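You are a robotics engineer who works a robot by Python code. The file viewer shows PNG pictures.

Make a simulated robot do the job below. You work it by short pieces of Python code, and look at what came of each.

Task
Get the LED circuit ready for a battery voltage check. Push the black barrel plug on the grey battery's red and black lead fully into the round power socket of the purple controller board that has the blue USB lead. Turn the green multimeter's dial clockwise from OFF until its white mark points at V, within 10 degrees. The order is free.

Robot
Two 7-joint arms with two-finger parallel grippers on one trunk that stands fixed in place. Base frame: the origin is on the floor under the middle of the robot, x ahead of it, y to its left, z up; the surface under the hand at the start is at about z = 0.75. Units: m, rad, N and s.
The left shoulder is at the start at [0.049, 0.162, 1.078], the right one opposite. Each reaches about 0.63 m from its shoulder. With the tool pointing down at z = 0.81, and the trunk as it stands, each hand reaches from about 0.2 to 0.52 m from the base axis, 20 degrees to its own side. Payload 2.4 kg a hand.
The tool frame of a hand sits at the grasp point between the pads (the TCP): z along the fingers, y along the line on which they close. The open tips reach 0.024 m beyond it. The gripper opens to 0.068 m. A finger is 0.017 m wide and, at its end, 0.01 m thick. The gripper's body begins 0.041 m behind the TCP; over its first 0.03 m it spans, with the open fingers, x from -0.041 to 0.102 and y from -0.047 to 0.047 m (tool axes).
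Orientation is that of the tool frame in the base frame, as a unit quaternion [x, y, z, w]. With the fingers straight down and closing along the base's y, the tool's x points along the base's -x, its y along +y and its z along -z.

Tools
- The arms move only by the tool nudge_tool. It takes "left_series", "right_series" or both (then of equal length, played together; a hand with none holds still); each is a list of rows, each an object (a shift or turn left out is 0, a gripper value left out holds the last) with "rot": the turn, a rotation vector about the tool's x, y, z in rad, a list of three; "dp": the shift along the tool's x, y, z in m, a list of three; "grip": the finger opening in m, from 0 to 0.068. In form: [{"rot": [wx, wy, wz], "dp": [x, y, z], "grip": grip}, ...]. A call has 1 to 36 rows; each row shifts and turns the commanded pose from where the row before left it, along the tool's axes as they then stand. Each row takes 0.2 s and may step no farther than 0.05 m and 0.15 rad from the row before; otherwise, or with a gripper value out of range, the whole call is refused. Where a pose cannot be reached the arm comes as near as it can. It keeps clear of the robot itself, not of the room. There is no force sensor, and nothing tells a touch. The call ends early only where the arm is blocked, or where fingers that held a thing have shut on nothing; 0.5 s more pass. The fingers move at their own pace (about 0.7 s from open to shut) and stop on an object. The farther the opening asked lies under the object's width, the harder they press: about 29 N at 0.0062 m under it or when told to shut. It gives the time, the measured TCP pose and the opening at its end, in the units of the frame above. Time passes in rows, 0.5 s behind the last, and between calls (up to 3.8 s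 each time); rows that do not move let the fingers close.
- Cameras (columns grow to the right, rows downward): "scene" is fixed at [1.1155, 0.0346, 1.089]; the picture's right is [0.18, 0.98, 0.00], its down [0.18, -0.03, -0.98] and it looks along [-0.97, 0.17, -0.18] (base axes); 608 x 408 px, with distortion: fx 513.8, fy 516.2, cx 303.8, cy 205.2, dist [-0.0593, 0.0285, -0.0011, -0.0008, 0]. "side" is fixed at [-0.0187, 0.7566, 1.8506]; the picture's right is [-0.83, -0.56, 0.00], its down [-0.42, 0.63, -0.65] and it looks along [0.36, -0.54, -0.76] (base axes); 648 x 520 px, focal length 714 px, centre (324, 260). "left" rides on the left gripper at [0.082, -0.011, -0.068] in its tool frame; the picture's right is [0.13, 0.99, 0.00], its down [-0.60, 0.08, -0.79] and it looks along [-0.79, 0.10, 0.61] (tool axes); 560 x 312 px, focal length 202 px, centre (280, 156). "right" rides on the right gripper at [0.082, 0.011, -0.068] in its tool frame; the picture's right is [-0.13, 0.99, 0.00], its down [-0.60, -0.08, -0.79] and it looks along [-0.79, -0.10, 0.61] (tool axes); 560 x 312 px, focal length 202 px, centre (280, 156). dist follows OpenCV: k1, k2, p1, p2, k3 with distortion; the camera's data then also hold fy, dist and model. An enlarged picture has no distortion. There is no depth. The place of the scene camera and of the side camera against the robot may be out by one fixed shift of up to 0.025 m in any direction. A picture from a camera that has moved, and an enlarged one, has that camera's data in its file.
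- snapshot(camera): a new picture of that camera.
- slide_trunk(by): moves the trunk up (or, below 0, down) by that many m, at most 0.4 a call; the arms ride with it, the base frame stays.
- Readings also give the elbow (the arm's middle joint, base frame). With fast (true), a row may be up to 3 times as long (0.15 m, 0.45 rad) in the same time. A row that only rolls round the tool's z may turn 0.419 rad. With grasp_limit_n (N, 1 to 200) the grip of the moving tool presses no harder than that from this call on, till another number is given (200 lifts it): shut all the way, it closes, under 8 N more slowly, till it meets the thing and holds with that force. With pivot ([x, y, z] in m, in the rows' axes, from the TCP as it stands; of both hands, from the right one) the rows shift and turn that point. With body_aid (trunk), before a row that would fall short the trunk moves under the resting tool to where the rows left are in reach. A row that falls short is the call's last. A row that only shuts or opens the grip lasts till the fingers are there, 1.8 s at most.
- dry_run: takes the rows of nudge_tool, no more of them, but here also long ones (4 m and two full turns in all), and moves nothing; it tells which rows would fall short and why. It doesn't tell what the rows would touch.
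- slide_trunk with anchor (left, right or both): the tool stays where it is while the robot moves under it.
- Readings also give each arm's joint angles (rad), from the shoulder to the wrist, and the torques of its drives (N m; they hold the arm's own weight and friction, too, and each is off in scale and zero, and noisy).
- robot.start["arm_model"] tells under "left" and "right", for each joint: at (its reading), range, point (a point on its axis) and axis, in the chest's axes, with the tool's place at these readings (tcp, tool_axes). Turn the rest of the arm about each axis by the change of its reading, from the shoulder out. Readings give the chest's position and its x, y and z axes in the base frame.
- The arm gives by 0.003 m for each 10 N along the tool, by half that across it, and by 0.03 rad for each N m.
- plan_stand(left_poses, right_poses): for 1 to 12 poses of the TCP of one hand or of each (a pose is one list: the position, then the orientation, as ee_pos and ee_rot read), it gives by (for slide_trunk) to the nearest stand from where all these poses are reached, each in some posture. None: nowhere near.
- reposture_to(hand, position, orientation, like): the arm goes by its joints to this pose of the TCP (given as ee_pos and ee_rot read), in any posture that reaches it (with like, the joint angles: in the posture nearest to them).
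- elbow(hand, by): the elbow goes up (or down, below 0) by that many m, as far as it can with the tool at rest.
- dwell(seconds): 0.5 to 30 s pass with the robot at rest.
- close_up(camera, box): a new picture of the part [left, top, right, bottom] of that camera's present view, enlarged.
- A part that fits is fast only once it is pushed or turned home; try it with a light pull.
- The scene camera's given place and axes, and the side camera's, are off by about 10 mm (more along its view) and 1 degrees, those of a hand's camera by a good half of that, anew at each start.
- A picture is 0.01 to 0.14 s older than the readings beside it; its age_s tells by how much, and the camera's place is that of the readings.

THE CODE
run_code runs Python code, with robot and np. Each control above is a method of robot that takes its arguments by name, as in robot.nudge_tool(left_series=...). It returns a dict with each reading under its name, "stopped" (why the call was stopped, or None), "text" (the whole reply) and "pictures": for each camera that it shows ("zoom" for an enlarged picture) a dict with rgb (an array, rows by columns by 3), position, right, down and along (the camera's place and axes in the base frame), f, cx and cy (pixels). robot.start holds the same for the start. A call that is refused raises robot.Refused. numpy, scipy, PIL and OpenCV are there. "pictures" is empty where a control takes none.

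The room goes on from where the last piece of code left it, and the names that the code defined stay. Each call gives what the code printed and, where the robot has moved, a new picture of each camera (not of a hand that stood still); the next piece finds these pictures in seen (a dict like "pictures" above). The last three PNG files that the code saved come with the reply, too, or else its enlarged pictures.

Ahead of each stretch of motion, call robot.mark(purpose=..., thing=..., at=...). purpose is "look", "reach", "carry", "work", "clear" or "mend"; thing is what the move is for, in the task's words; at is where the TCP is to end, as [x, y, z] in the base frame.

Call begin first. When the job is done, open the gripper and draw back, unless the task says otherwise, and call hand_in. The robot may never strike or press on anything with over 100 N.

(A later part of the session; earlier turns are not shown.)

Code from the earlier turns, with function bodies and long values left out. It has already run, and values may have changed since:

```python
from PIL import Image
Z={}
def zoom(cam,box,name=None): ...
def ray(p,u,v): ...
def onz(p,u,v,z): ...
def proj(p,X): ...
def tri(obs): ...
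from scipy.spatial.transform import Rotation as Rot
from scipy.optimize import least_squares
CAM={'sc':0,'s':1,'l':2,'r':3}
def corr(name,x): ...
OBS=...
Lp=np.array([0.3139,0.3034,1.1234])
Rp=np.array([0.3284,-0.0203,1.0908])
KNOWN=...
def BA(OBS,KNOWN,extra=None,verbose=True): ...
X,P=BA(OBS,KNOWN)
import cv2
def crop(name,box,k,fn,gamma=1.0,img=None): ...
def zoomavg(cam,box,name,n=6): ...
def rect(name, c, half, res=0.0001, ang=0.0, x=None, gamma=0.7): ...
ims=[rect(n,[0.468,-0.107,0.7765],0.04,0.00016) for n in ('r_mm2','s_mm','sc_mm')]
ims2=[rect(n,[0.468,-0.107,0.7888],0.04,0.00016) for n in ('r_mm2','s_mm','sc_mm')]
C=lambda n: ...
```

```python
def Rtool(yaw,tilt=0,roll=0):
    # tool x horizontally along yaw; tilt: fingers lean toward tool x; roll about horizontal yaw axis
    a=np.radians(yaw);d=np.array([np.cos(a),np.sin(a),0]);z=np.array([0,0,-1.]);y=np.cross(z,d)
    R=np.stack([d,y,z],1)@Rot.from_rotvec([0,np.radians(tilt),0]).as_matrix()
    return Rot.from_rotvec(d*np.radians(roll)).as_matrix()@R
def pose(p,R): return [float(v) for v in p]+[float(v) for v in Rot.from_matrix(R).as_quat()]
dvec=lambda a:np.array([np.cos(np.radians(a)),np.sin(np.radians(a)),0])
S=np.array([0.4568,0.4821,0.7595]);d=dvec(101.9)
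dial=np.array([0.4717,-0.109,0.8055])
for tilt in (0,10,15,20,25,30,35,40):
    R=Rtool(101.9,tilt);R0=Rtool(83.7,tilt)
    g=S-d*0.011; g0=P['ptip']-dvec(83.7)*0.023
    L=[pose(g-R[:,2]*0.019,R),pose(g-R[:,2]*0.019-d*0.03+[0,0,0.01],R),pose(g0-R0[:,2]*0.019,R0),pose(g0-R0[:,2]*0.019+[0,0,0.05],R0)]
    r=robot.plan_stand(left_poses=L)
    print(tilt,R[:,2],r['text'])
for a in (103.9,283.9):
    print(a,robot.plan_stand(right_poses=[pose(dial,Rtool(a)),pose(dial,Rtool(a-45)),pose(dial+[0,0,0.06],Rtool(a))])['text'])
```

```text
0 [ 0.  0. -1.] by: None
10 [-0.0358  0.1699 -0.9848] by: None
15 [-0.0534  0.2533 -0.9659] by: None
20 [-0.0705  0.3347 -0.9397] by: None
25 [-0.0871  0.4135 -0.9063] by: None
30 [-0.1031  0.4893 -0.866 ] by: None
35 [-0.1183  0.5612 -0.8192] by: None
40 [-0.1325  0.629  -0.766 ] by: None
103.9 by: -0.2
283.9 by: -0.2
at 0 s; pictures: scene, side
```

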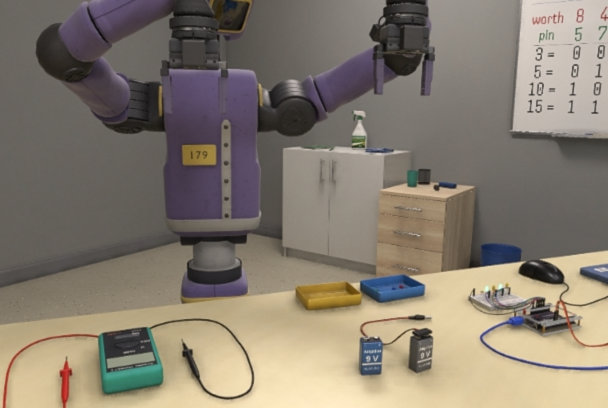

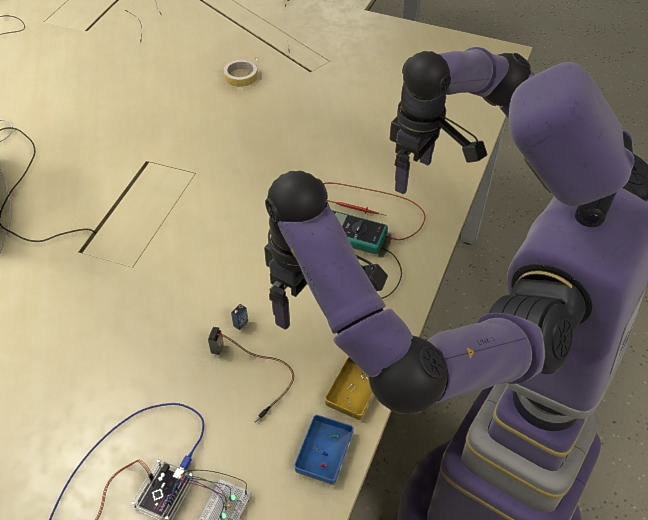

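```python
AM=robot.start['arm_model']
def FK(side,q):
    m=AM[side];R=np.eye(3);t=np.zeros(3);pts=[]
    for i in range(7):
        p=np.array(m['point'][i]);a=np.array(m['axis'][i]);a=a/np.linalg.norm(a)
        pts.append(R@p+t)
        Ri=Rot.from_rotvec(a*(q[i]-m['at'][i])).as_matrix()
        t=R@(p-Ri@p)+t;R=R@Ri
    return R@np.array(m['tcp'])+t,R@np.array(m['tool_axes']).T,np.array(pts)
cp=np.array(robot.start['chest position']);cR=np.array(robot.start['chest axes']).T
t,R,pts=FK('left',robot.start['left_joint angles']);print(cp+cR@t,cR@R,cp+pts@cR.T)
q=list(robot.start['left_joint angles']);q[3]=0.035;t,R,pts=FK('left',q);print(np.linalg.norm(pts[5]-pts[1]),np.linalg.norm(t-pts[5]))
g=S-d*0.012
for tilt in (0,20,35,50,65):
    out=[]
    for roll in (0,-5,-10,-15,-20,-30,-45):
        R=Rtool(101.9,tilt,roll)
        out.append((roll,robot.plan_stand(left_poses=[pose(g-R[:,2]*0.019,R)])['text']))
    print(tilt,R[:,2],out)
```

```text
[0.308  0.3017 1.1265] [[-1.      0.0001  0.0032]
 [ 0.      1.      0.0015]
 [-0.0032  0.0014 -1.    ]] [[0.0482 0.1011 1.0779]
 [0.0482 0.1622 1.0779]
 [0.0642 0.2259 1.107 ]
 [0.1225 0.364  1.186 ]
 [0.1855 0.3599 1.2272]
 [0.3073 0.3015 1.2924]
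 [0.3075 0.3016 1.2375]]
0.46087613240929465 0.16596011570331196
0 [ 0.6919  0.1458 -0.7071] [(0, 'by: None'), (-5, 'by: None'), (-10, 'by: None'), (-15, 'by: None'), (-20, 'by: -0.2'), (-30, 'by: -0.2'), (-45, 'by: -0.2')]
20 [ 0.5797  0.4717 -0.6645] [(0, 'by: None'), (-5, 'by: None'), (-10, 'by: -0.2'), (-15, 'by: -0.2'), (-20, 'by: -0.2'), (-30, 'by: -0.2'), (-45, 'by: -0.1')]
35 [ 0.4485  0.6807 -0.5792] [(0, 'by: None'), (-5, 'by: -0.2'), (-10, 'by: -0.2'), (-15, 'by: -0.2'), (-20, 'by: -0.2'), (-30, 'by: -0.2'), (-45, 'by: -0.2')]
50 [ 0.2868  0.8433 -0.4545] [(0, 'by: -0.2'), (-5, 'by: -0.2'), (-10, 'by: -0.2'), (-15, 'by: -0.2'), (-20, 'by: -0.2'), (-30, 'by: -0.2'), (-45, 'by: -0.2')]
65 [ 0.1055  0.9485 -0.2988] [(0, 'by: -0.2'), (-5, 'by: -0.2'), (-10, 'by: -0.2'), (-15, 'by: -0.2'), (-20, 'by: -0.2'), (-30, 'by: -0.2'), (-45, 'by: -0.2')]
at 0 s; pictures: scene, side
```

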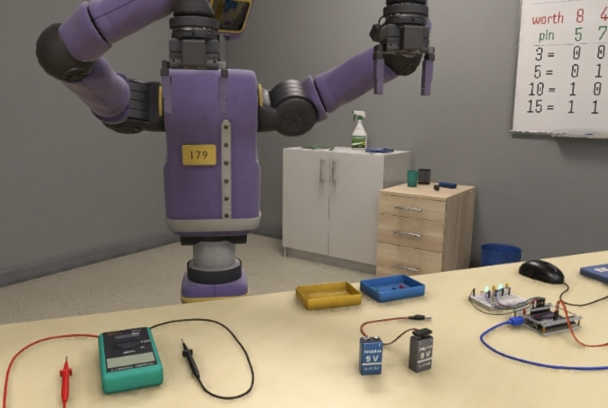

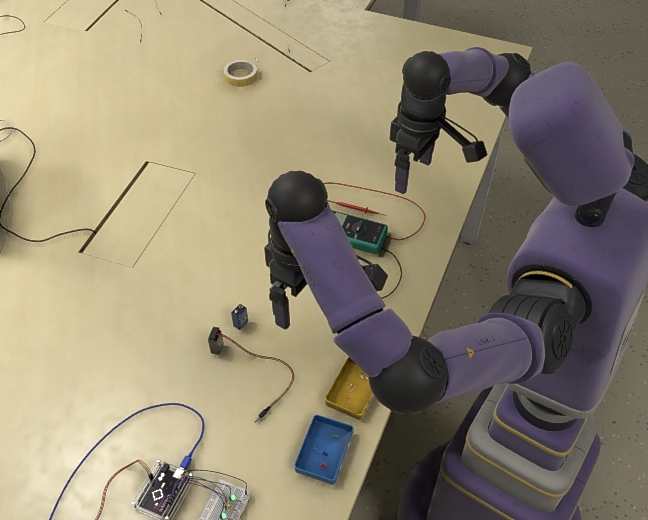

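```python
def grid(im,half,res,step=0.005):
    im=im.copy();n=im.shape[0]
    k=int(half/step)
    for i in range(-k,k+1):
        c=int(round(n/2+i*step/res))
        col=(255,0,0) if i==0 else (0,255,255)
        ov=im.copy();cv2.line(ov,(c,0),(c,n),col,1);cv2.line(ov,(0,c),(n,c),col,1);im=cv2.addWeighted(ov,0.4,im,0.6,0)
        cv2.putText(im,str(int(round(i*step*1000))),(c+2,12),0,0.4,(0,0,0),1);cv2.putText(im,str(int(round(-i*step*1000))),(2,c-2),0,0.4,(0,0,0),1)
    return im
a=np.radians(101.9)
rows=[]
for z in (0.7595,0.765):
    rows.append(np.hstack([grid(rect(n,[S[0],S[1],z],0.035,0.0001,a),0.035,0.0001) for n in ('s_board','l_board')]))
Image.fromarray(np.vstack(rows)).save('a.png')
pc=P['ptip']-dvec(83.7)*0.02
Image.fromarray(np.hstack([grid(rect(n,pc,0.025,0.0001,np.radians(83.7)),0.025,0.0001) for n in ('s_plug','l_plug','sc_plug')])).save('b.png')
crop('sc_board',(60,70,330,260),4,'c.png',0.7)
```

```text
at 0 s; pictures: a.png, b.png, c.png
```

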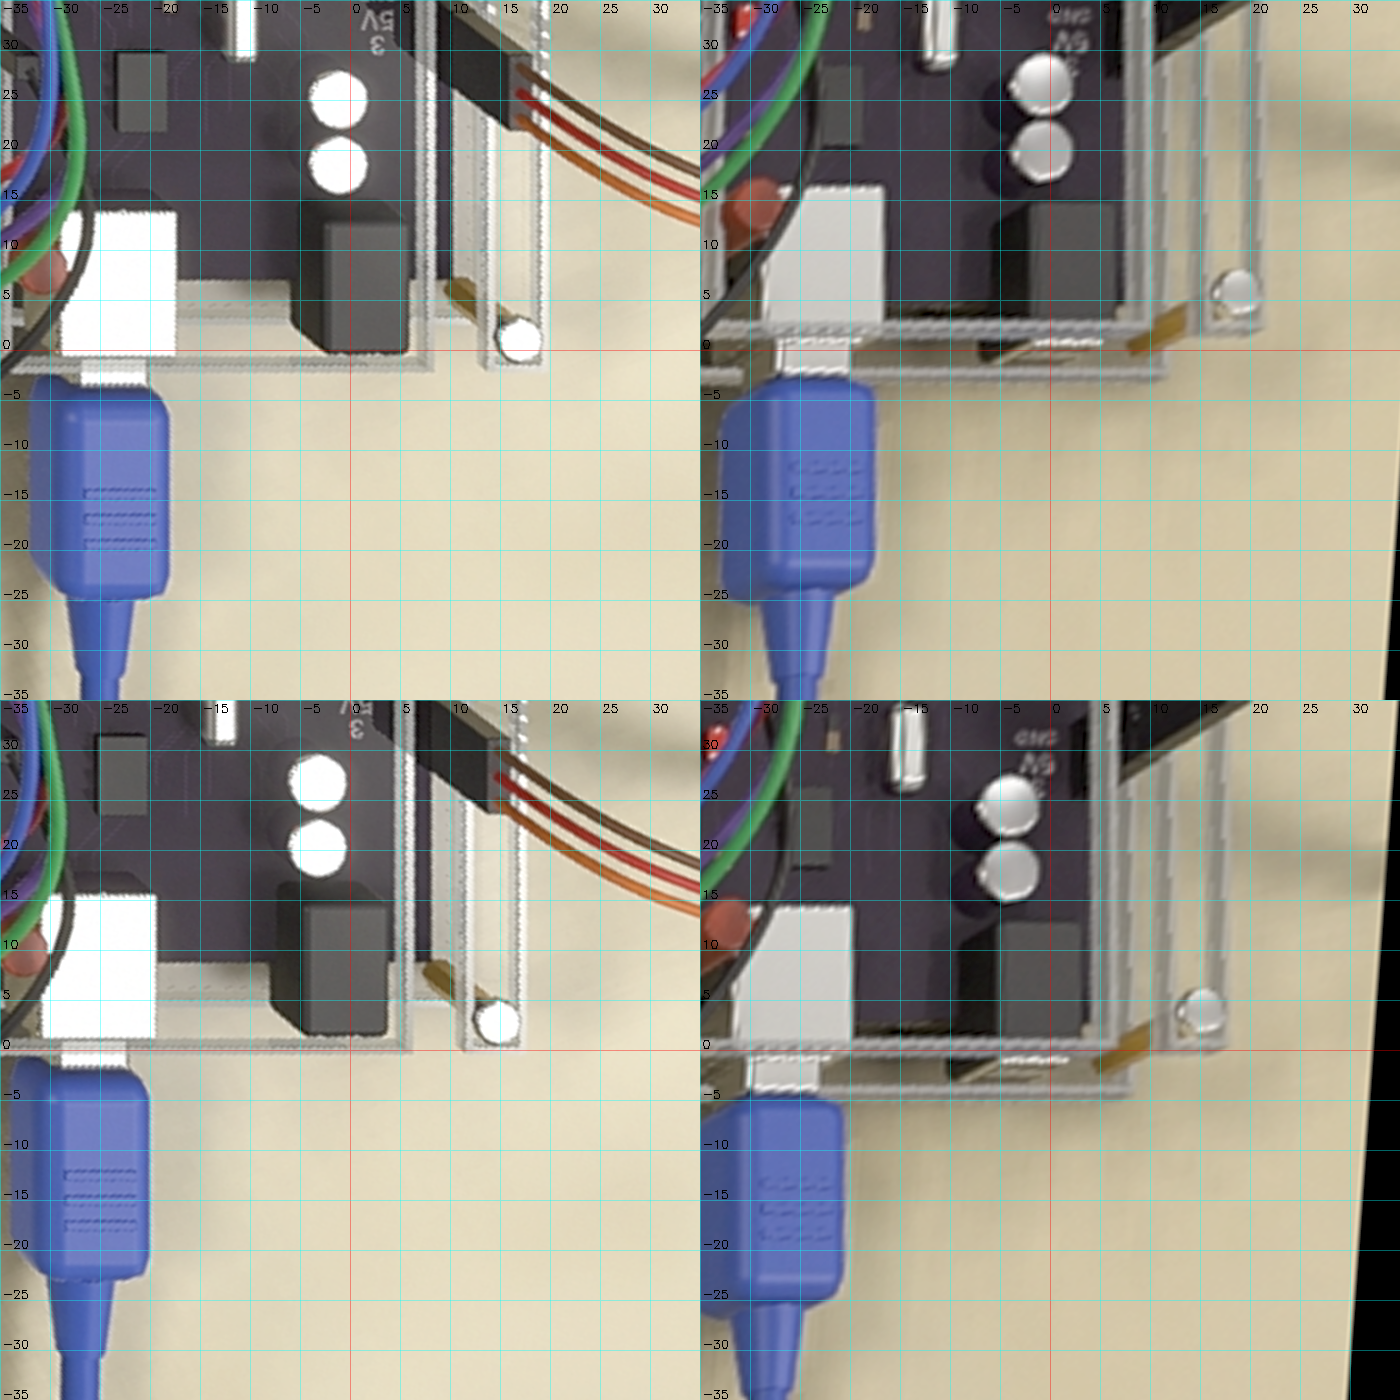

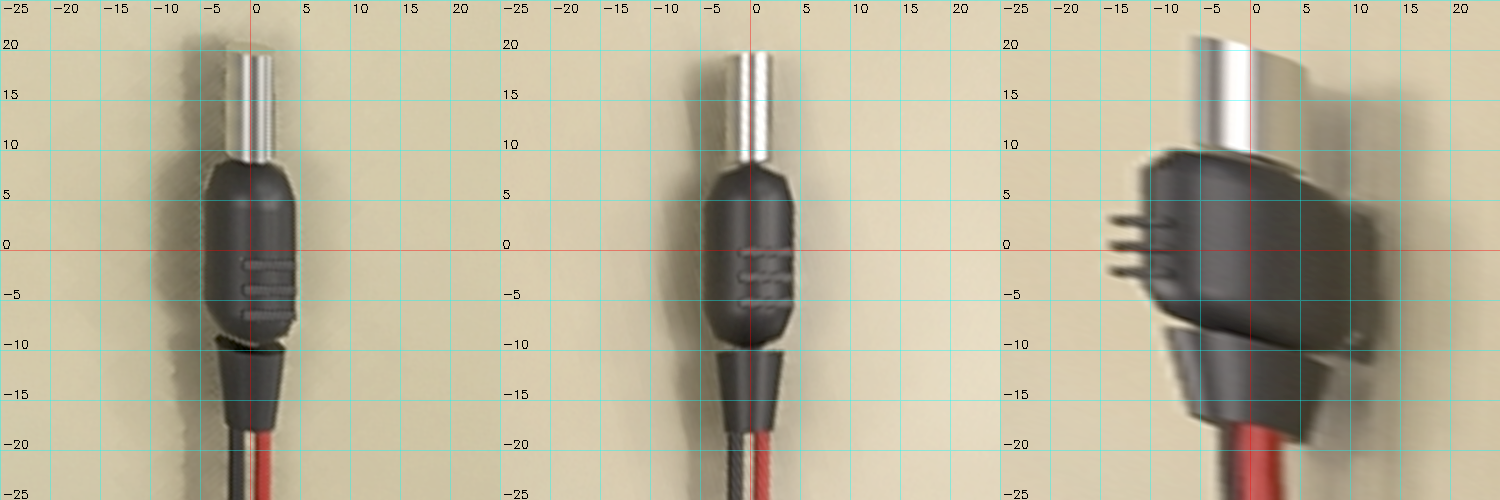

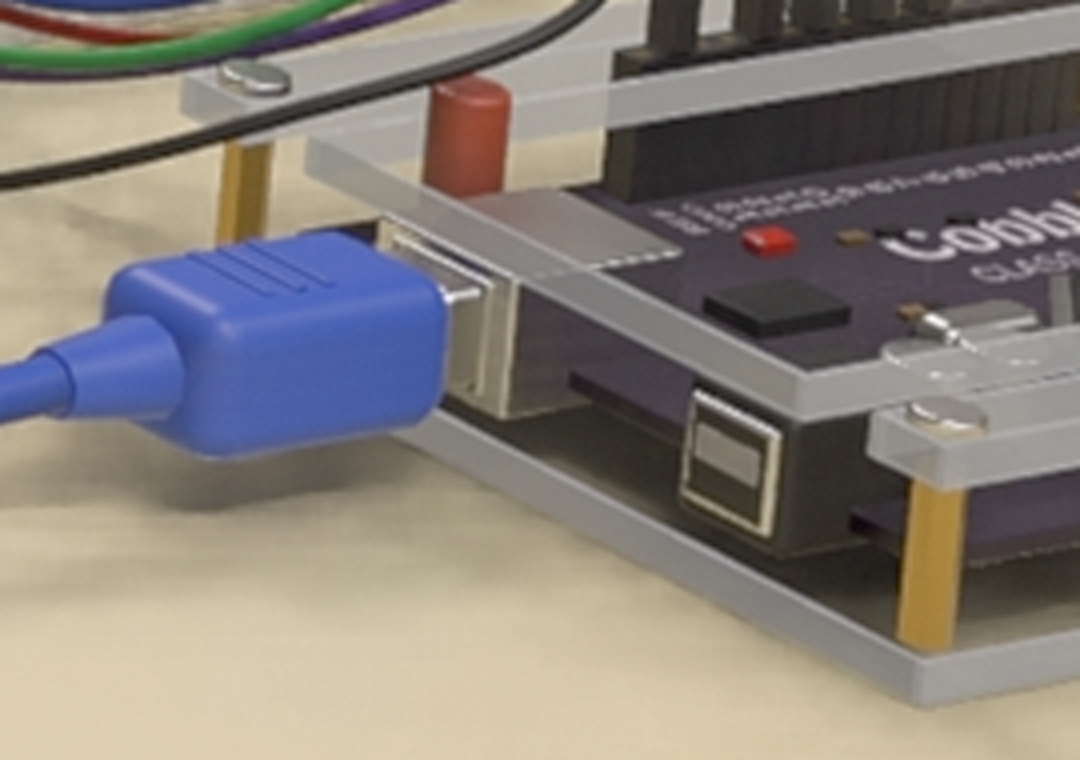

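```python
def maxreach(z,yaw):
    lo,hi=0.5,0.9;last=None
    for i in range(9):
        m=(lo+hi)/2
        r=robot.plan_stand(left_poses=[pose(np.array([0.05,0.162,z])+dvec(yaw)*m,Rtool(yaw,90))])
        if r['by'] is None: hi=m
        else: lo=m;last=r['by']
    return round(lo,4),last
r=robot.plan_stand(left_poses=[pose([0.4,0.2,1.0],Rtool(0,90))]);print(r.keys())
for z in (1.078,0.978,0.93,0.878,0.83,0.79):
    print(z,maxreach(z,0),maxreach(z,25),maxreach(z,80))
```

```text
dict_keys(['stopped', 'text', 'by', 'pictures'])
1.078 (0.6102, -0.1) (0.6086, -0.1) (0.6055, 0.0)
0.978 (0.632, -0.2) (0.6281, -0.2) (0.6086, -0.1)
0.93 (0.6406, -0.2) (0.6367, -0.2) (0.607, -0.2)
0.878 (0.6445, -0.2) (0.6406, -0.2) (0.6109, -0.2)
0.83 (0.6422, -0.2) (0.6383, -0.2) (0.6086, -0.2)
0.79 (0.6359, -0.2) (0.6328, -0.2) (0.6023, -0.2)
at 0 s; pictures: scene, side
```

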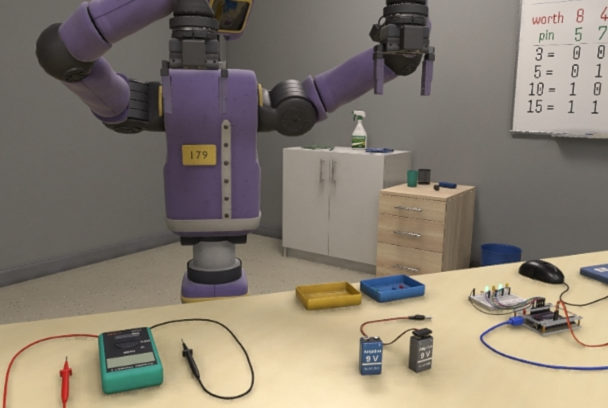

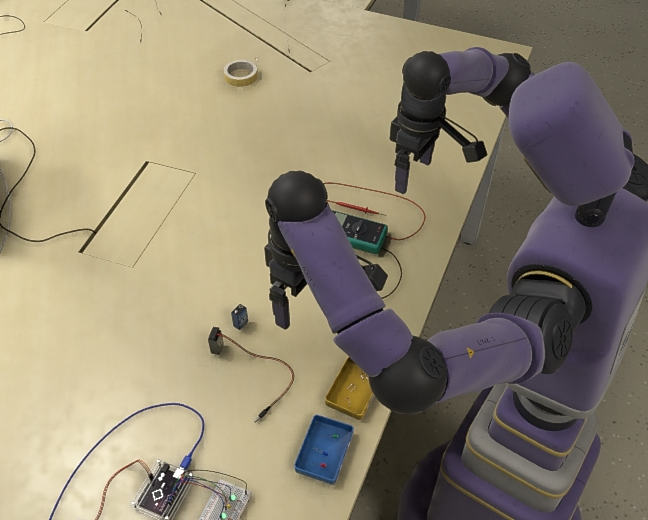

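```python
def show(r):
    for k,v in r.items():
        if k not in('pictures','text','arm_model'): print(k,v)
robot.mark(purpose='reach',thing="green multimeter's dial",at=[0.328,-0.020,0.891])
st=robot.slide_trunk(by=-0.2)
print(st['text'])
```

```text
time_s: 2.9
left_ee_pos: [0.3389, 0.3025, 0.8996]
left_ee_rot: [0.001, 0.999, 0.0, -0.046]
left_grip_width: 0.0682
left_joint angles: [2.962, 1.127, -2.197, 1.642, 2.066, -2.019, 0.473]
left_joint torques: [3.15, -5.67, 4.49, -1.24, -0.06, -0.14, -0.07]
left_elbow: [0.1565, 0.3691, 0.9763]
right_ee_pos: [0.3247, -0.0195, 0.8902]
right_ee_rot: [0.0, 1.0, -0.003, 0.0]
right_grip_width: 0.068
right_joint angles: [2.162, 0.328, -1.127, 1.794, 2.007, -2.011, 1.628]
right_joint torques: [7.08, 0.9, 2.7, -1.66, -0.04, -0.03, -0.03]
right_elbow: [0.312, -0.2161, 0.9574]
trunk travel left (down, up): [-0.092, 0.757]
chest position: [0.0749, 0.0018, 0.8795]
chest axes: [[0.9577, -0.0005, -0.2878], [0.0, 1.0, -0.0016], [0.2878, 0.0016, 0.9577]]
the left hand was carried 0.025 m aside
at 3 s; pictures: scene, right, left, side
```

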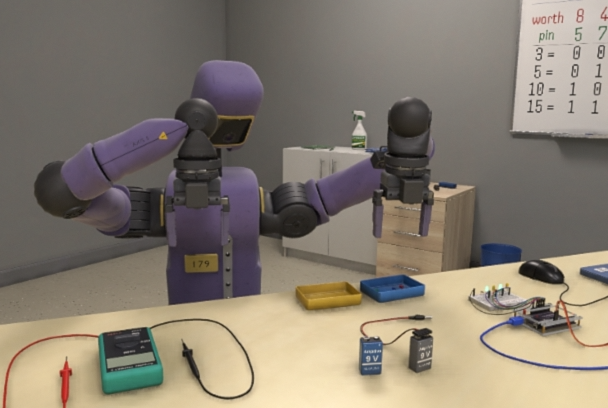

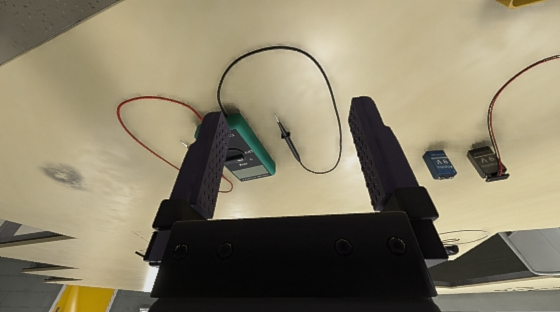

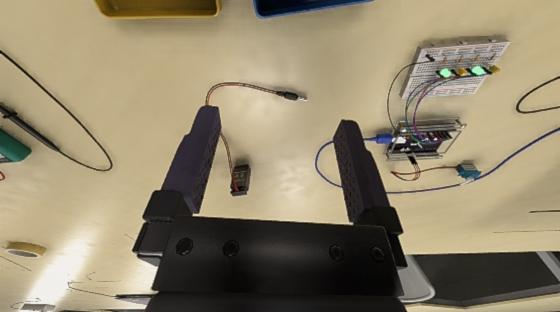

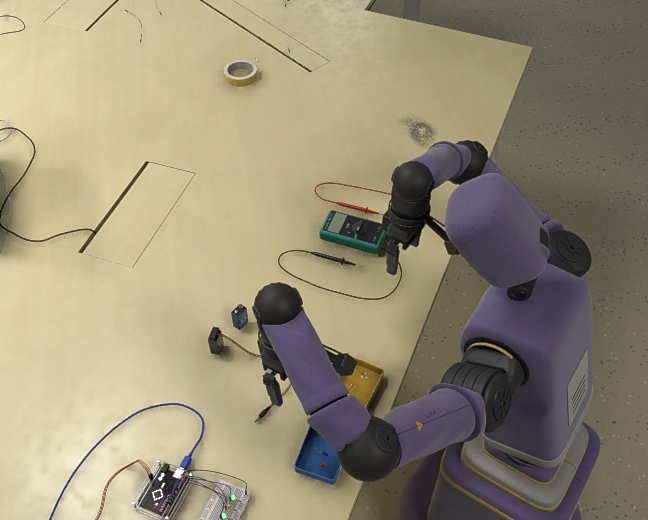

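```python
ST={1:st}
zoom('left',[378,112,471,164],'l_board1')
zoom('left',[240,70,333,122],'l_plug1')
zoom('right',[415,138,508,190],'r_bat1')
```

```text
l_board1 6.00 times; it has an f, cx and cy of its own (312, 560, 3) 1214.2 -587.0 264.0
l_plug1 6.00 times; it has an f, cx and cy of its own (312, 560, 3) 1214.2 241.0 516.0
r_bat1 6.00 times; it has an f, cx and cy of its own (312, 560, 3) 1214.2 -809.0 108.0
at 3 s; pictures: 238_zoom.png, 239_zoom.png, 240_zoom.png
```

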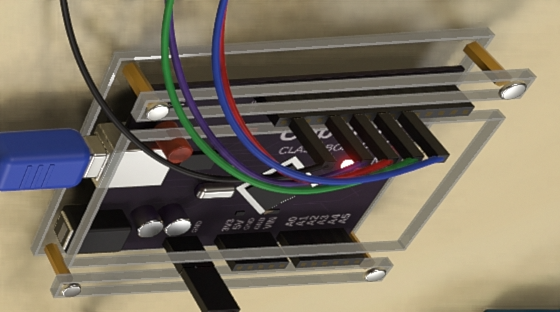

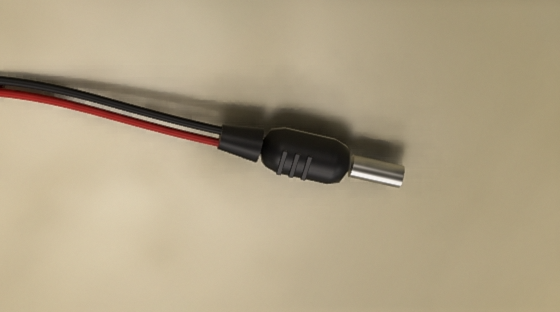

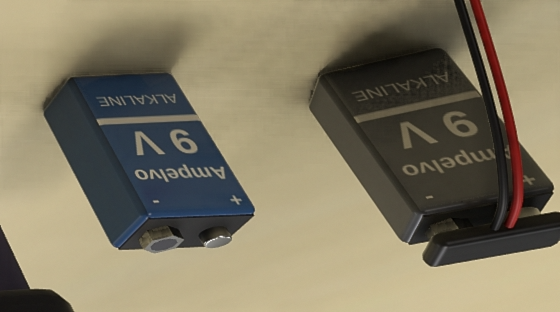

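```python
zoom('scene',[352,180,453,248],'sc_lf1')
zoom('scene',[148,190,249,258],'sc_rf1')
zoom('side',[312,195,420,281],'s_rf1')
def cur(st,side): return np.array(st[side+'_ee_pos']),Rot.from_quat(st[side+'_ee_rot']).as_matrix()
def rows_from(p,R,poses):
    rows=[]
    for it in poses:
        p2,R2=it[0],it[1]
        row={'dp':[float(v) for v in R.T@(p2-p)],'rot':[float(v) for v in Rot.from_matrix(R.T@R2).as_rotvec()]}
        if len(it)>2 and it[2] is not None: row['grip']=float(it[2])
        rows.append(row);p,R=p2,R2
    return rows
def ease(n):
    t=np.arange(1,n+1)/n; return 0.5*t+0.5*(3*t**2-2*t**3)
def seg(p,R,p2,R2,n,ctrl=None,g=None,lin=False):
    w=Rot.from_matrix(R.T@R2).as_rotvec();out=[]
    for s in (np.arange(1,n+1)/n if lin else ease(n)):
        q=p+(p2-p)*s if ctrl is None else (1-s)**2*p+2*s*(1-s)*np.array(ctrl)+s*s*p2
        out.append((q,R@Rot.from_rotvec(w*s).as_matrix(),g))
    return out
p,R=cur(st,'right')
for a in (283.9,103.9):
    up=dial+[0,0,0.03]
    path=seg(p,R,up,Rtool(a),16,ctrl=up+[0,0,0.06],g=0.03)+seg(up,Rtool(a),dial,Rtool(a),3)+seg(dial,Rtool(a),dial,Rtool(a-45),8)+seg(dial,Rtool(a-45),dial+[0,0,0.08],Rtool(a-45),3)
    print(a,robot.dry_run(right_series=rows_from(p,R,path))['text'])
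```

```text
sc_lf1 5.96 times; it has an f, cx and cy of its own (410, 608, 3) 3064.3 -287.6 151.7
sc_rf1 5.97 times; it has an f, cx and cy of its own (410, 608, 3) 3069.3 935.3 92.1
s_rf1 6.00 times; it has an f, cx and cy of its own (520, 648, 3) 4286.1 72.0 392.0
283.9 every row is in reach
103.9 every row is in reach
at 3 s; pictures: scene, side, 241_zoom.png, 242_zoom.png, 243_zoom.png
```

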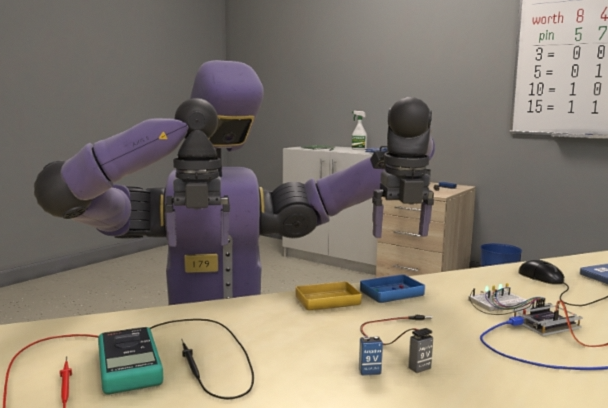

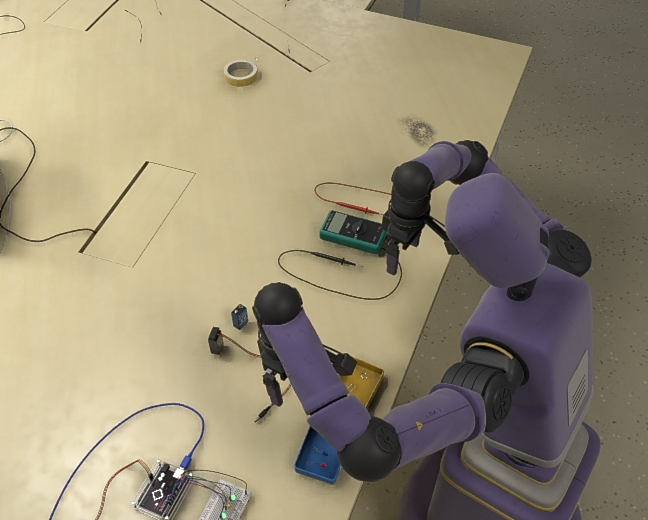

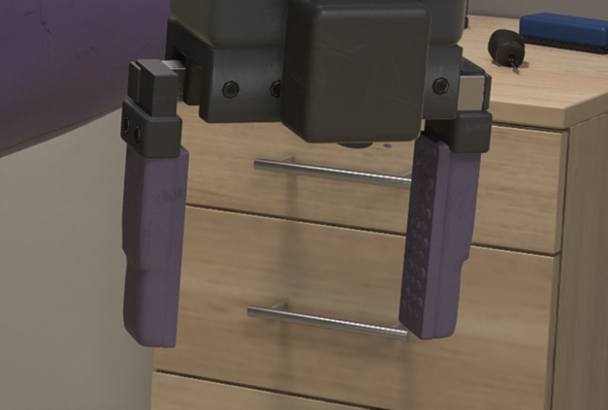

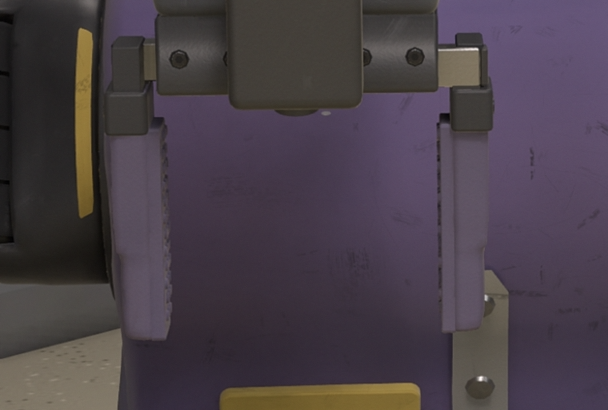

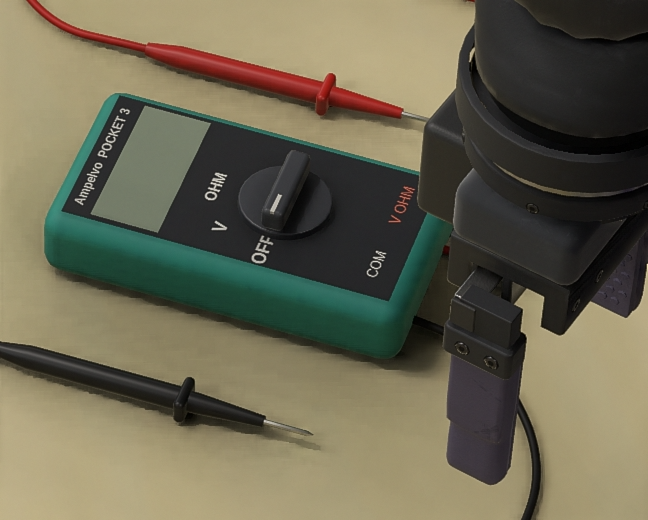

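```python
ST[0]=robot.start
SID={n:0 for n in Z}
for n in ('l_board1','l_plug1','r_bat1','sc_lf1','sc_rf1','s_rf1'): SID[n]=1
OBS['A'].append(('l_board1',71,291));OBS['B'].append(('l_board1',157,112));OBS['C'].append(('l_board1',376,275));OBS['D'].append(('l_board1',513,92))
OBS['ptip'].append(('l_plug1',402,176));OBS['pend'].append(('l_plug1',220,137))
OBS['hex'].append(('r_bat1',164,245));OBS['rnd'].append(('r_bat1',218,242))
# tool-fixed known points: (picture, u, v, side, point in tool frame)
TK=[('sc_lf',417,333,'left',[-0.0085,0.035,0.024]),('sc_lf',166,329,'left',[-0.0085,-0.035,0.024]),
('sc_rf',161,352,'right',[-0.0085,-0.035,0.024]),('sc_rf',449,357,'right',[-0.0085,0.035,0.024]),
('s_rf',359,226,'right',[-0.0085,-0.035,0.024]),('s_rf',412,246,'right',[0.0085,-0.035,0.024]),
('s_rf',236,409,'right',[0,0.044,0.024]),('s_lf',274,408,'left',[0,0.044,0.024]),
('sc_lf1',421,339,'left',[-0.0085,0.035,0.024]),('sc_lf1',176,346,'left',[-0.0085,-0.035,0.024]),
('sc_rf1',166,340,'right',[-0.0085,-0.035,0.024]),('sc_rf1',442,332,'right',[-0.0085,0.035,0.024]),
('s_rf1',627,317,'right',[0.0085,-0.035,0.024])]
SIDE={'l':'left','r':'right'}
def toolpose(side,sid,N):
    p,R=cur(ST[sid],side);e=N.get((side,sid),np.zeros(6))
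    return p+e[:3],Rot.from_rotvec(e[3:]).as_matrix()@R
def cam2(name,x,N):
    q=corr(name,x);s=SIDE.get(name.split('_')[0])
    if s and (s,SID[name]) in N:
        e=N[(s,SID[name])];p,_=cur(ST[SID[name]],s);D=Rot.from_rotvec(e[3:]).as_matrix()
        q.update(position=p+e[:3]+D@(q['position']-p),right=D@q['right'],down=D@q['down'],along=D@q['along'])
    return q
def BA2(OBS,TK,extra=None,verbose=True,sp=0.0005,sr=0.002):
    names=list(OBS);pics=sorted(set([o[0] for k in names for o in OBS[k]]+[k[0] for k in TK]))
    keys=sorted(set([(SIDE[n.split('_')[0]],SID[n]) for n in pics if n.split('_')[0] in SIDE]+[(k[3],SID[k[0]]) for k in TK]))
    o=24+6*len(keys)
    x0=np.concatenate([X,np.zeros(6*len(keys))]+[tri([(corr(n,X),u,v) for n,u,v in OBS[k]])[0] for k in names])
    sig=np.array([.017]*3+[.015]*3+[.017]*3+[.015]*3+([.004]*3+[.008]*3)*2+([sp]*3+[sr]*3)*len(keys))
    def unpack(x): return {k:x[24+6*i:30+6*i] for i,k in enumerate(keys)},{k:x[o+3*i:o+3+3*i] for i,k in enumerate(names)}
    def res(x):
        N,P=unpack(x);Cc={n:cam2(n,x,N) for n in pics};r=[x[:o]/sig]
        for k in names:
            for n,u,v in OBS[k]: r.append((proj(Cc[n],P[k])-[u,v])/1.0)
        for n,u,v,s,T in TK:
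            p,R=toolpose(s,SID[n],N);r.append((proj(Cc[n],p+R@T)-[u,v])/3)
        if extra: r.append(extra(P))
        return np.concatenate(r)
    s=least_squares(res,x0,x_scale=0.01);N,P=unpack(s.x)
    sd=np.sqrt(np.diag(np.linalg.inv(s.jac.T@s.jac)))
    if verbose:
        print('cost',s.cost,len(s.fun)-len(s.x));print(s.x[:24].reshape(4,6));print(sd[:24].reshape(4,6))
        for k in keys: print(k,N[k])
        for i,k in enumerate(names): print(k,P[k],sd[o+3*i:o+3+3*i],[(n,(proj(cam2(n,s.x,N),P[k])-[u,v]).round(1).tolist()) for n,u,v in OBS[k] if np.abs(proj(cam2(n,s.x,N),P[k])-[u,v]).max()>1])
        print([(n,(proj(cam2(n,s.x,N),toolpose(sd_,SID[n],N)[0]+toolpose(sd_,SID[n],N)[1]@T)-[u,v]).round(1).tolist()) for n,u,v,sd_,T in TK])
    return s.x[:24],N,P
def flat(P): return np.array([P['A'][2]-P['B'][2],P['A'][2]-P['C'][2],P['A'][2]-P['D'][2],P['V'][2]-P['COM'][2],P['V'][2]-P['OHM'][2]])/0.0002
X,N,P=BA2(OBS,TK,flat)
C=lambda n:cam2(n,X,N)
```

```text
cost 32.69967807853713 101
[[-0.0251  0.0166  0.0011 -0.0008 -0.0079 -0.0154]
 [ 0.0052 -0.0065  0.0129 -0.0121 -0.0019 -0.0082]
 [ 0.0002 -0.0058  0.0007 -0.0052 -0.0112 -0.0046]
 [-0.004  -0.0026  0.0074 -0.004  -0.0034 -0.0005]]
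[[0.0022 0.0026 0.0014 0.0032 0.0027 0.0016]
 [0.0028 0.0026 0.0022 0.0024 0.0024 0.0028]
 [0.0008 0.0012 0.001  0.003  0.0025 0.0023]
 [0.002  0.0021 0.0012 0.0049 0.0046 0.0029]]
('left', 0) [ 0.0005  0.      0.0004  0.0004 -0.0026 -0.0006]
('left', 1) [-0.0005  0.0002 -0.0004 -0.0009  0.002   0.0002]
('right', 0) [-0.0005  0.0002 -0.0004  0.0006 -0.0007  0.0003]
('right', 1) [ 0.0004 -0.0004  0.0004 -0.0009  0.0005 -0.0001]
A [0.4703 0.4873 0.7675] [0.0014 0.001  0.0008] []
B [0.4126 0.4753 0.7674] [0.0014 0.001  0.0008] []
C [0.4553 0.5597 0.7676] [0.0015 0.0011 0.0009] [('s_board', [1.0, 0.4])]
D [0.3977 0.5476 0.7676] [0.0015 0.0011 0.0009] []
ptip [0.3909 0.3423 0.7542] [0.0012 0.0008 0.0007] []
pend [0.3866 0.3047 0.7543] [0.0012 0.0007 0.0007] [('s_plug', [-1.5, -0.2])]
hex [0.5361 0.1901 0.797 ] [0.001  0.0009 0.0008] []
rnd [0.5366 0.2028 0.7968] [0.001  0.0009 0.0008] []
V [ 0.483  -0.0883  0.7759] [0.001  0.0007 0.0008] []
OHM [ 0.494  -0.103   0.7759] [0.001  0.0007 0.0008] []
COM [ 0.4305 -0.1035  0.7759] [0.001  0.0007 0.0008] []
mark [ 0.4674 -0.0982  0.7882] [0.001  0.0007 0.0008] [('r_mm2', [0.1, -1.4]), ('s_mm', [-0.1, -1.5])]
bprobe [ 0.4175 -0.0442  0.7545] [0.001  0.0006 0.0008] []
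rprobe [ 0.4531 -0.1901  0.7542] [0.0012 0.0013 0.0016] [('r_mm2', [-0.1, 1.4]), ('s_mm', [1.0, 1.1])]
[('sc_lf', [0.6, 0.2]), ('sc_lf', [0.5, -0.7]), ('sc_rf', [-1.9, -0.0]), ('sc_rf', [1.6, -1.5]), ('s_rf', [-2.7, -3.3]), ('s_rf', [0.2, 1.1]), ('s_rf', [-1.1, -1.8]), ('s_lf', [1.4, -0.6]), ('sc_lf1', [0.1, 0.7]), ('sc_lf1', [-1.9, 0.4]), ('sc_rf1', [-0.4, 0.7]), ('sc_rf1', [1.9, 2.4]), ('s_rf1', [4.5, 4.9])]
at 3 s; pictures: none, as the robot has not moved
```

```python
dial=np.array([0.4702,-0.1089,0.805]);a=103.9
p,R=cur(st,'right');up=dial+[0,0,0.022]
path=seg(p,R,up,Rtool(a),13,ctrl=up+[-0.02,0.01,0.05],g=0.028)
test=path+seg(up,Rtool(a),dial,Rtool(a),3)+seg(dial,Rtool(a),dial,Rtool(a-52),9)
t=robot.dry_run(right_series=rows_from(p,R,test))['text'];print(t)
if 'every row' in t:
    robot.mark(purpose='reach',thing="green multimeter's dial",at=up.tolist())
    st=robot.nudge_tool(right_series=rows_from(p,R,path));ST[2]=st;print(st['text'])
    zoom('right',[215,70,355,148],'r_d2');SID['r_d2']=2
    zoom('scene',[78,300,179,368],'sc_d2');SID['sc_d2']=2
    zoom('side',[305,180,413,266],'s_d2');SID['s_d2']=2
```

```text
every row is in reach
time_s: 6.1
left_ee_pos: [0.3394, 0.3031, 0.8978]
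left_ee_rot: [0.001, 0.999, 0.0, -0.047]
left_grip_width: 0.0682
left_joint angles: [2.965, 1.129, -2.196, 1.642, 2.066, -2.023, 0.473]
left_joint torques: [3.52, -5.35, 4.41, -1.09, -0.01, -0.1, -0.04]
left_elbow: [0.1575, 0.3674, 0.9756]
right_ee_pos: [0.4718, -0.1085, 0.8251]
right_ee_rot: [0.617, 0.787, 0.001, -0.001]
right_grip_width: 0.028
right_joint angles: [2.25, 0.483, -1.712, 1.292, 1.892, -1.7, 2.136]
right_joint torques: [10.02, 0.37, 3.38, -1.11, 0.05, -0.05, 0.01]
right_elbow: [0.2997, -0.2515, 0.9566]
right joints allow a turn about the tool's z of: [0.873, -5.061]
trunk travel left (down, up): [-0.092, 0.757]
chest position: [0.0759, 0.0011, 0.8781]
chest axes: [[0.9571, -0.0004, -0.2897], [0.0, 1.0, -0.0012], [0.2897, 0.0012, 0.9571]]
r_d2 4.00 times; it has an f, cx and cy of its own (312, 560, 3) 809.5 260.0 344.0
sc_d2 5.86 times; it has an f, cx and cy of its own (410, 608, 3) 3010.6 1342.6 -556.2
s_d2 6.00 times; it has an f, cx and cy of its own (520, 648, 3) 4286.1 114.0 482.0
at 6 s; pictures: scene, right, side, 249_zoom.png, 250_zoom.png, 251_zoom.png
```

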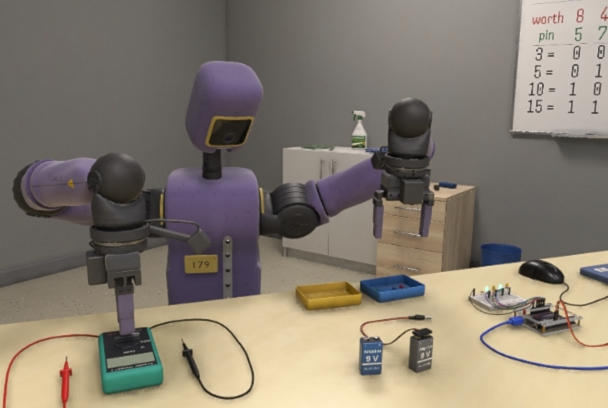

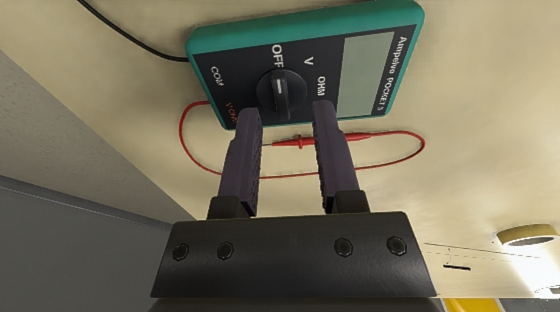

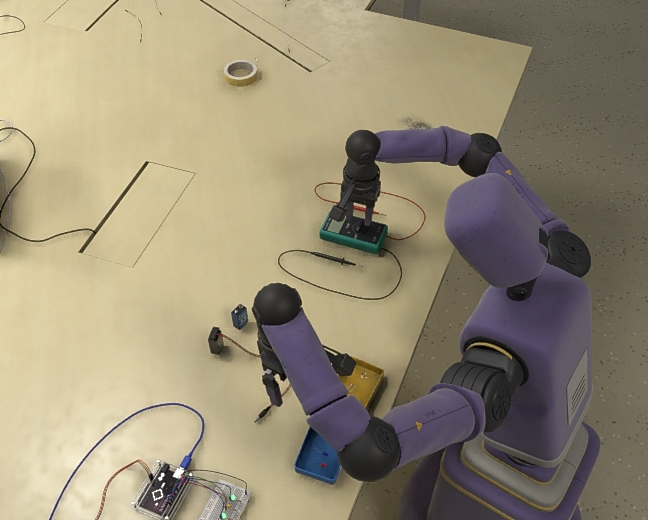

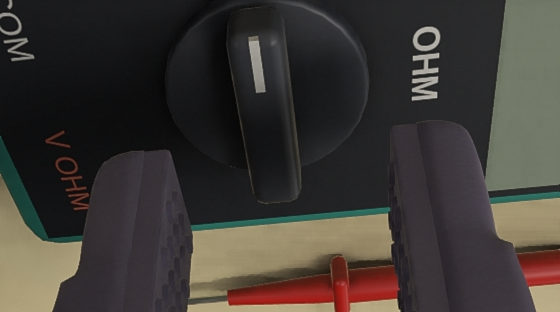

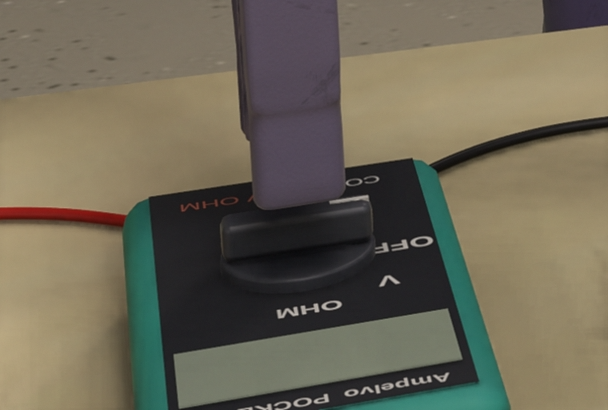

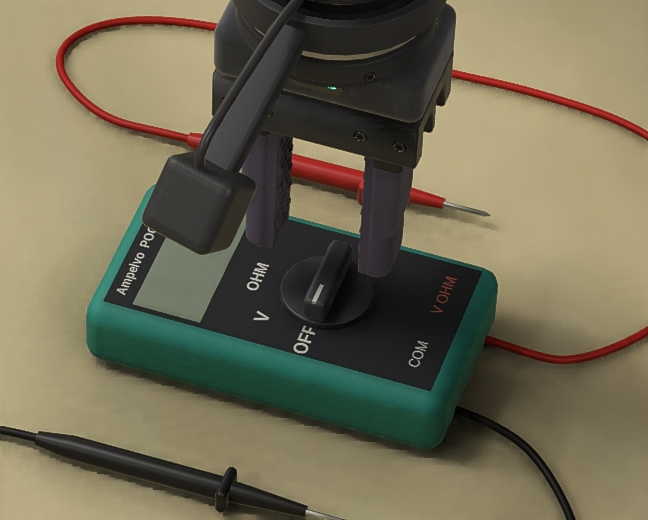

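```python
zoom('right',[200,38,350,122],'r_d2b');SID['r_d2b']=2
def xfer(a,b,u,v):
    pa,pb=Z[a],Z[b];return (float((u-pa['cx'])/pa['f']*pb['f']+pb['cx']),float((v-pa['cy'])/pa['f']*pb['f']+pb['cy']))
OBS['OHM'].append(('r_d2',425.5,65));OBS['mark'].append(('r_d2',257,64))
TK+=[('r_d2',169,151,'right',[0.0085,-0.015,0.024]),('r_d2',392,125,'right',[0.0085,0.015,0.024])]
X,N,P=BA2(OBS,TK,flat)
c=P['mark']+[0.0028,-0.0107,0]
Image.fromarray(np.vstack([np.hstack([grid(rect(n,[c[0],c[1],z],0.03,0.00012,np.radians(13.9)),0.03,0.00012) for n in ('r_d2b','s_d2','sc_mm')]) for z in (P['V'][2]+0.003,P['mark'][2])])).save('a.png');print(c)
```

```text
r_d2b 3.71 times; it has an f, cx and cy of its own (312, 560, 3) 751.7 298.6 438.3
cost 35.45782295466276 109
[[-0.0256  0.0166  0.0018 -0.0007 -0.0072 -0.0152]
 [ 0.0048 -0.0064  0.0136 -0.0121 -0.0014 -0.0079]
 [ 0.0001 -0.0058  0.0008 -0.0052 -0.0115 -0.0043]
 [-0.0039 -0.0005  0.0082  0.0013 -0.0031 -0.0012]]
[[0.0019 0.0024 0.0013 0.003  0.0024 0.0014]
 [0.0021 0.002  0.0021 0.0017 0.0017 0.0025]
 [0.0008 0.0011 0.0009 0.003  0.0022 0.0023]
 [0.0004 0.0005 0.0007 0.0027 0.0023 0.0025]]
('left', 0) [ 0.0005 -0.      0.0003  0.0004 -0.0025 -0.0006]
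('left', 1) [-0.0005  0.0002 -0.0003 -0.0008  0.002   0.0002]
('right', 0) [-0.0005  0.0003 -0.0004  0.0009 -0.0007 -0.0006]
('right', 1) [ 0.0003 -0.0002  0.0004 -0.0009  0.0008  0.0008]
('right', 2) [ 0.0002 -0.0002 -0.      0.0001  0.0002  0.0002]
A [0.4703 0.487  0.7677] [0.0012 0.0009 0.0008] []
B [0.4127 0.4751 0.7676] [0.0012 0.0008 0.0008] []
C [0.4553 0.5594 0.7678] [0.0013 0.001  0.0009] []
D [0.3978 0.5473 0.7677] [0.0013 0.0009 0.0008] []
ptip [0.3909 0.3421 0.7544] [0.001  0.0007 0.0007] []
pend [0.3866 0.3045 0.7545] [0.0009 0.0006 0.0007] [('s_plug', [-1.5, -0.2])]
hex [0.5359 0.1899 0.7971] [0.0007 0.0007 0.0007] []
rnd [0.5364 0.2026 0.7969] [0.0007 0.0007 0.0007] []
V [ 0.4827 -0.0882  0.7761] [0.0005 0.0005 0.0007] []
OHM [ 0.4937 -0.103   0.7762] [0.0005 0.0005 0.0007] []
COM [ 0.4302 -0.1033  0.7762] [0.0005 0.0005 0.0007] []
mark [ 0.4669 -0.098   0.7884] [0.0005 0.0005 0.0007] [('r_mm2', [0.3, -2.1]), ('s_mm', [0.1, -1.0])]
bprobe [ 0.4172 -0.044   0.7547] [0.0006 0.0005 0.0007] []
rprobe [ 0.4527 -0.19    0.7544] [0.0008 0.001  0.0013] [('r_mm2', [-0.0, 1.5]), ('s_mm', [1.0, 1.1])]
[('sc_lf', [0.8, 0.1]), ('sc_lf', [0.5, -0.8]), ('sc_rf', [-2.5, 0.0]), ('sc_rf', [1.3, -1.5]), ('s_rf', [-2.7, -3.5]), ('s_rf', [0.1, 1.0]), ('s_rf', [-1.3, -2.0]), ('s_lf', [1.5, -0.3]), ('sc_lf1', [0.3, 0.8]), ('sc_lf1', [-1.8, 0.5]), ('sc_rf1', [-0.6, 1.2]), ('sc_rf1', [2.0, 2.7]), ('s_rf1', [4.3, 4.9]), ('r_d2', [-1.9, -1.2]), ('r_d2', [0.4, 1.4])]
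[ 0.4697 -0.1087  0.7884]
at 6 s; pictures: a.png
```

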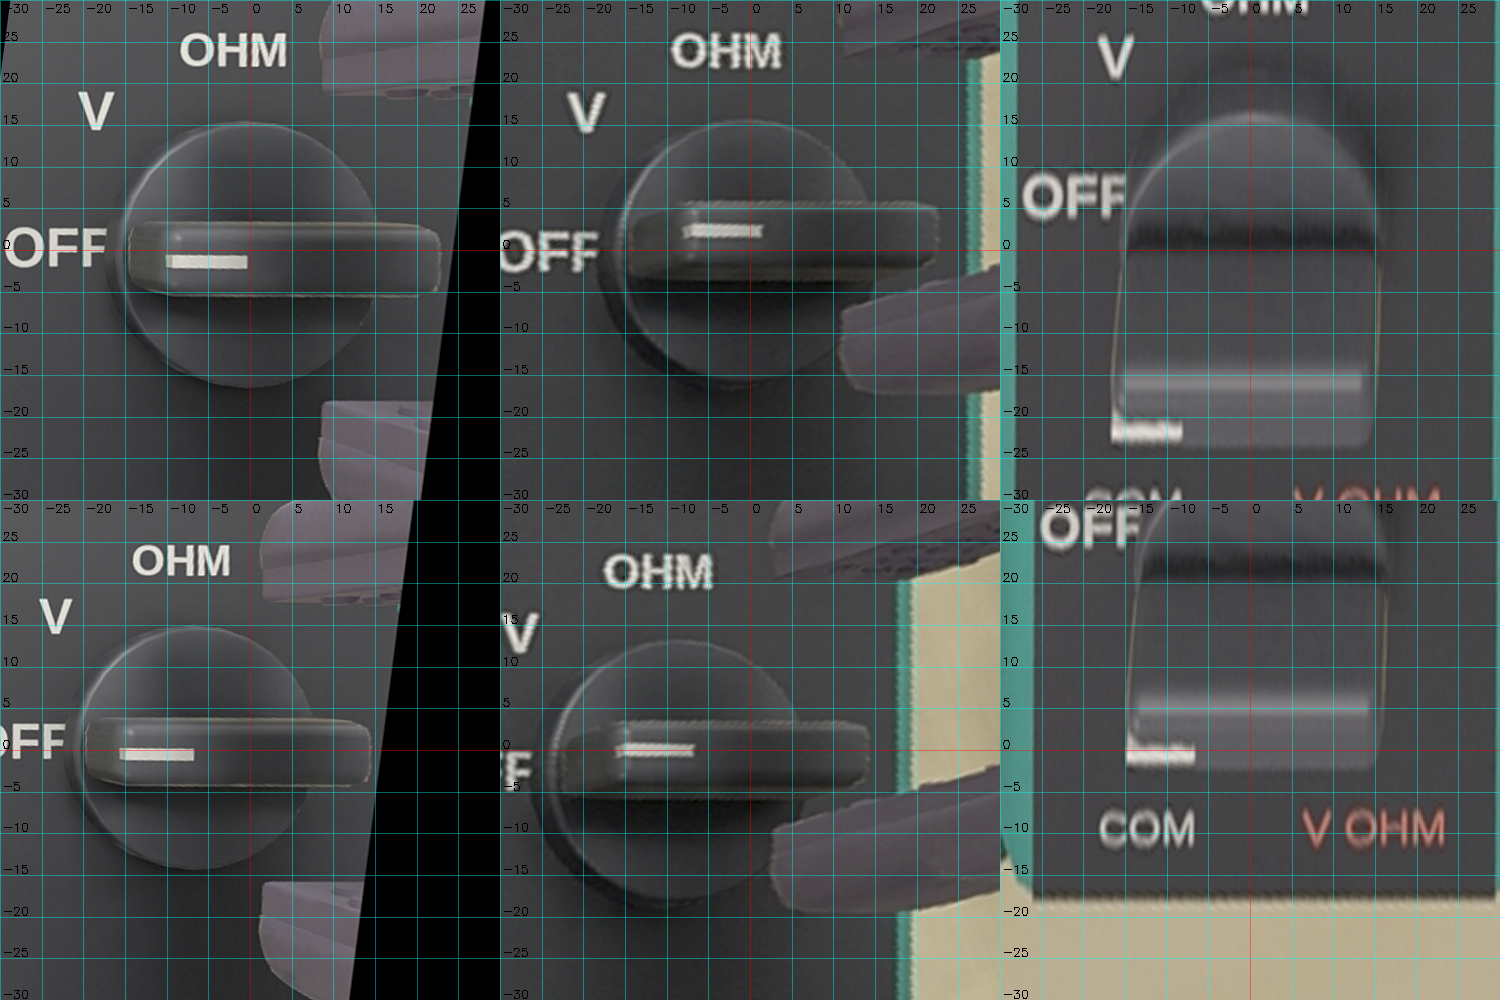

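```python
dial=np.array([0.4693,-0.1084,0.8055])
p,R=cur(st,'right');Rd=Rtool(103.8)
path=seg(p,R,dial,Rd,3)+[(dial,Rd,None),(dial,Rd,0.0)]
robot.mark(purpose='reach',thing="green multimeter's dial",at=dial.tolist())
st=robot.nudge_tool(right_series=rows_from(p,R,path),grasp_limit_n=18);ST[3]=st;print(st['text'])
zoom('right',[200,60,370,155],'r_d3');SID['r_d3']=3
zoom('scene',[78,300,179,368],'sc_d3');SID['sc_d3']=3
```

```text
time_s: 8.2
left_ee_pos: [0.3396, 0.303, 0.8976]
left_ee_rot: [0.001, 0.999, 0.0, -0.047]
left_grip_width: 0.0682
left_joint angles: [2.96, 1.133, -2.197, 1.646, 2.063, -2.018, 0.473]
left_joint torques: [3.79, -4.69, 4.44, -0.92, 0.02, -0.14, -0.02]
left_elbow: [0.1571, 0.369, 0.9766]
right_ee_pos: [0.4693, -0.11, 0.809]
right_ee_rot: [0.617, 0.787, -0.001, -0.001]
right_grip_width: 0.0076
right_joint angles: [2.234, 0.504, -1.752, 1.347, 1.888, -1.646, 2.155]
right_joint torques: [9.11, -0.12, 3.04, -0.61, 0.39, -0.19, 0.01]
right_elbow: [0.2974, -0.2536, 0.9526]
right joints allow a turn about the tool's z of: [0.873, -5.061]
trunk travel left (down, up): [-0.092, 0.757]
chest position: [0.0755, 0.0004, 0.8806]
chest axes: [[0.9576, -0.0004, -0.2882], [0.0001, 1.0, -0.001], [0.2882, 0.001, 0.9576]]
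r_d3 3.28 times; it has an f, cx and cy of its own (312, 560, 3) 664.6 263.6 315.3
sc_d3 5.86 times; it has an f, cx and cy of its own (410, 608, 3) 3010.6 1342.6 -556.2
at 8 s; pictures: scene, right, side, 255_zoom.png, 256_zoom.png
```

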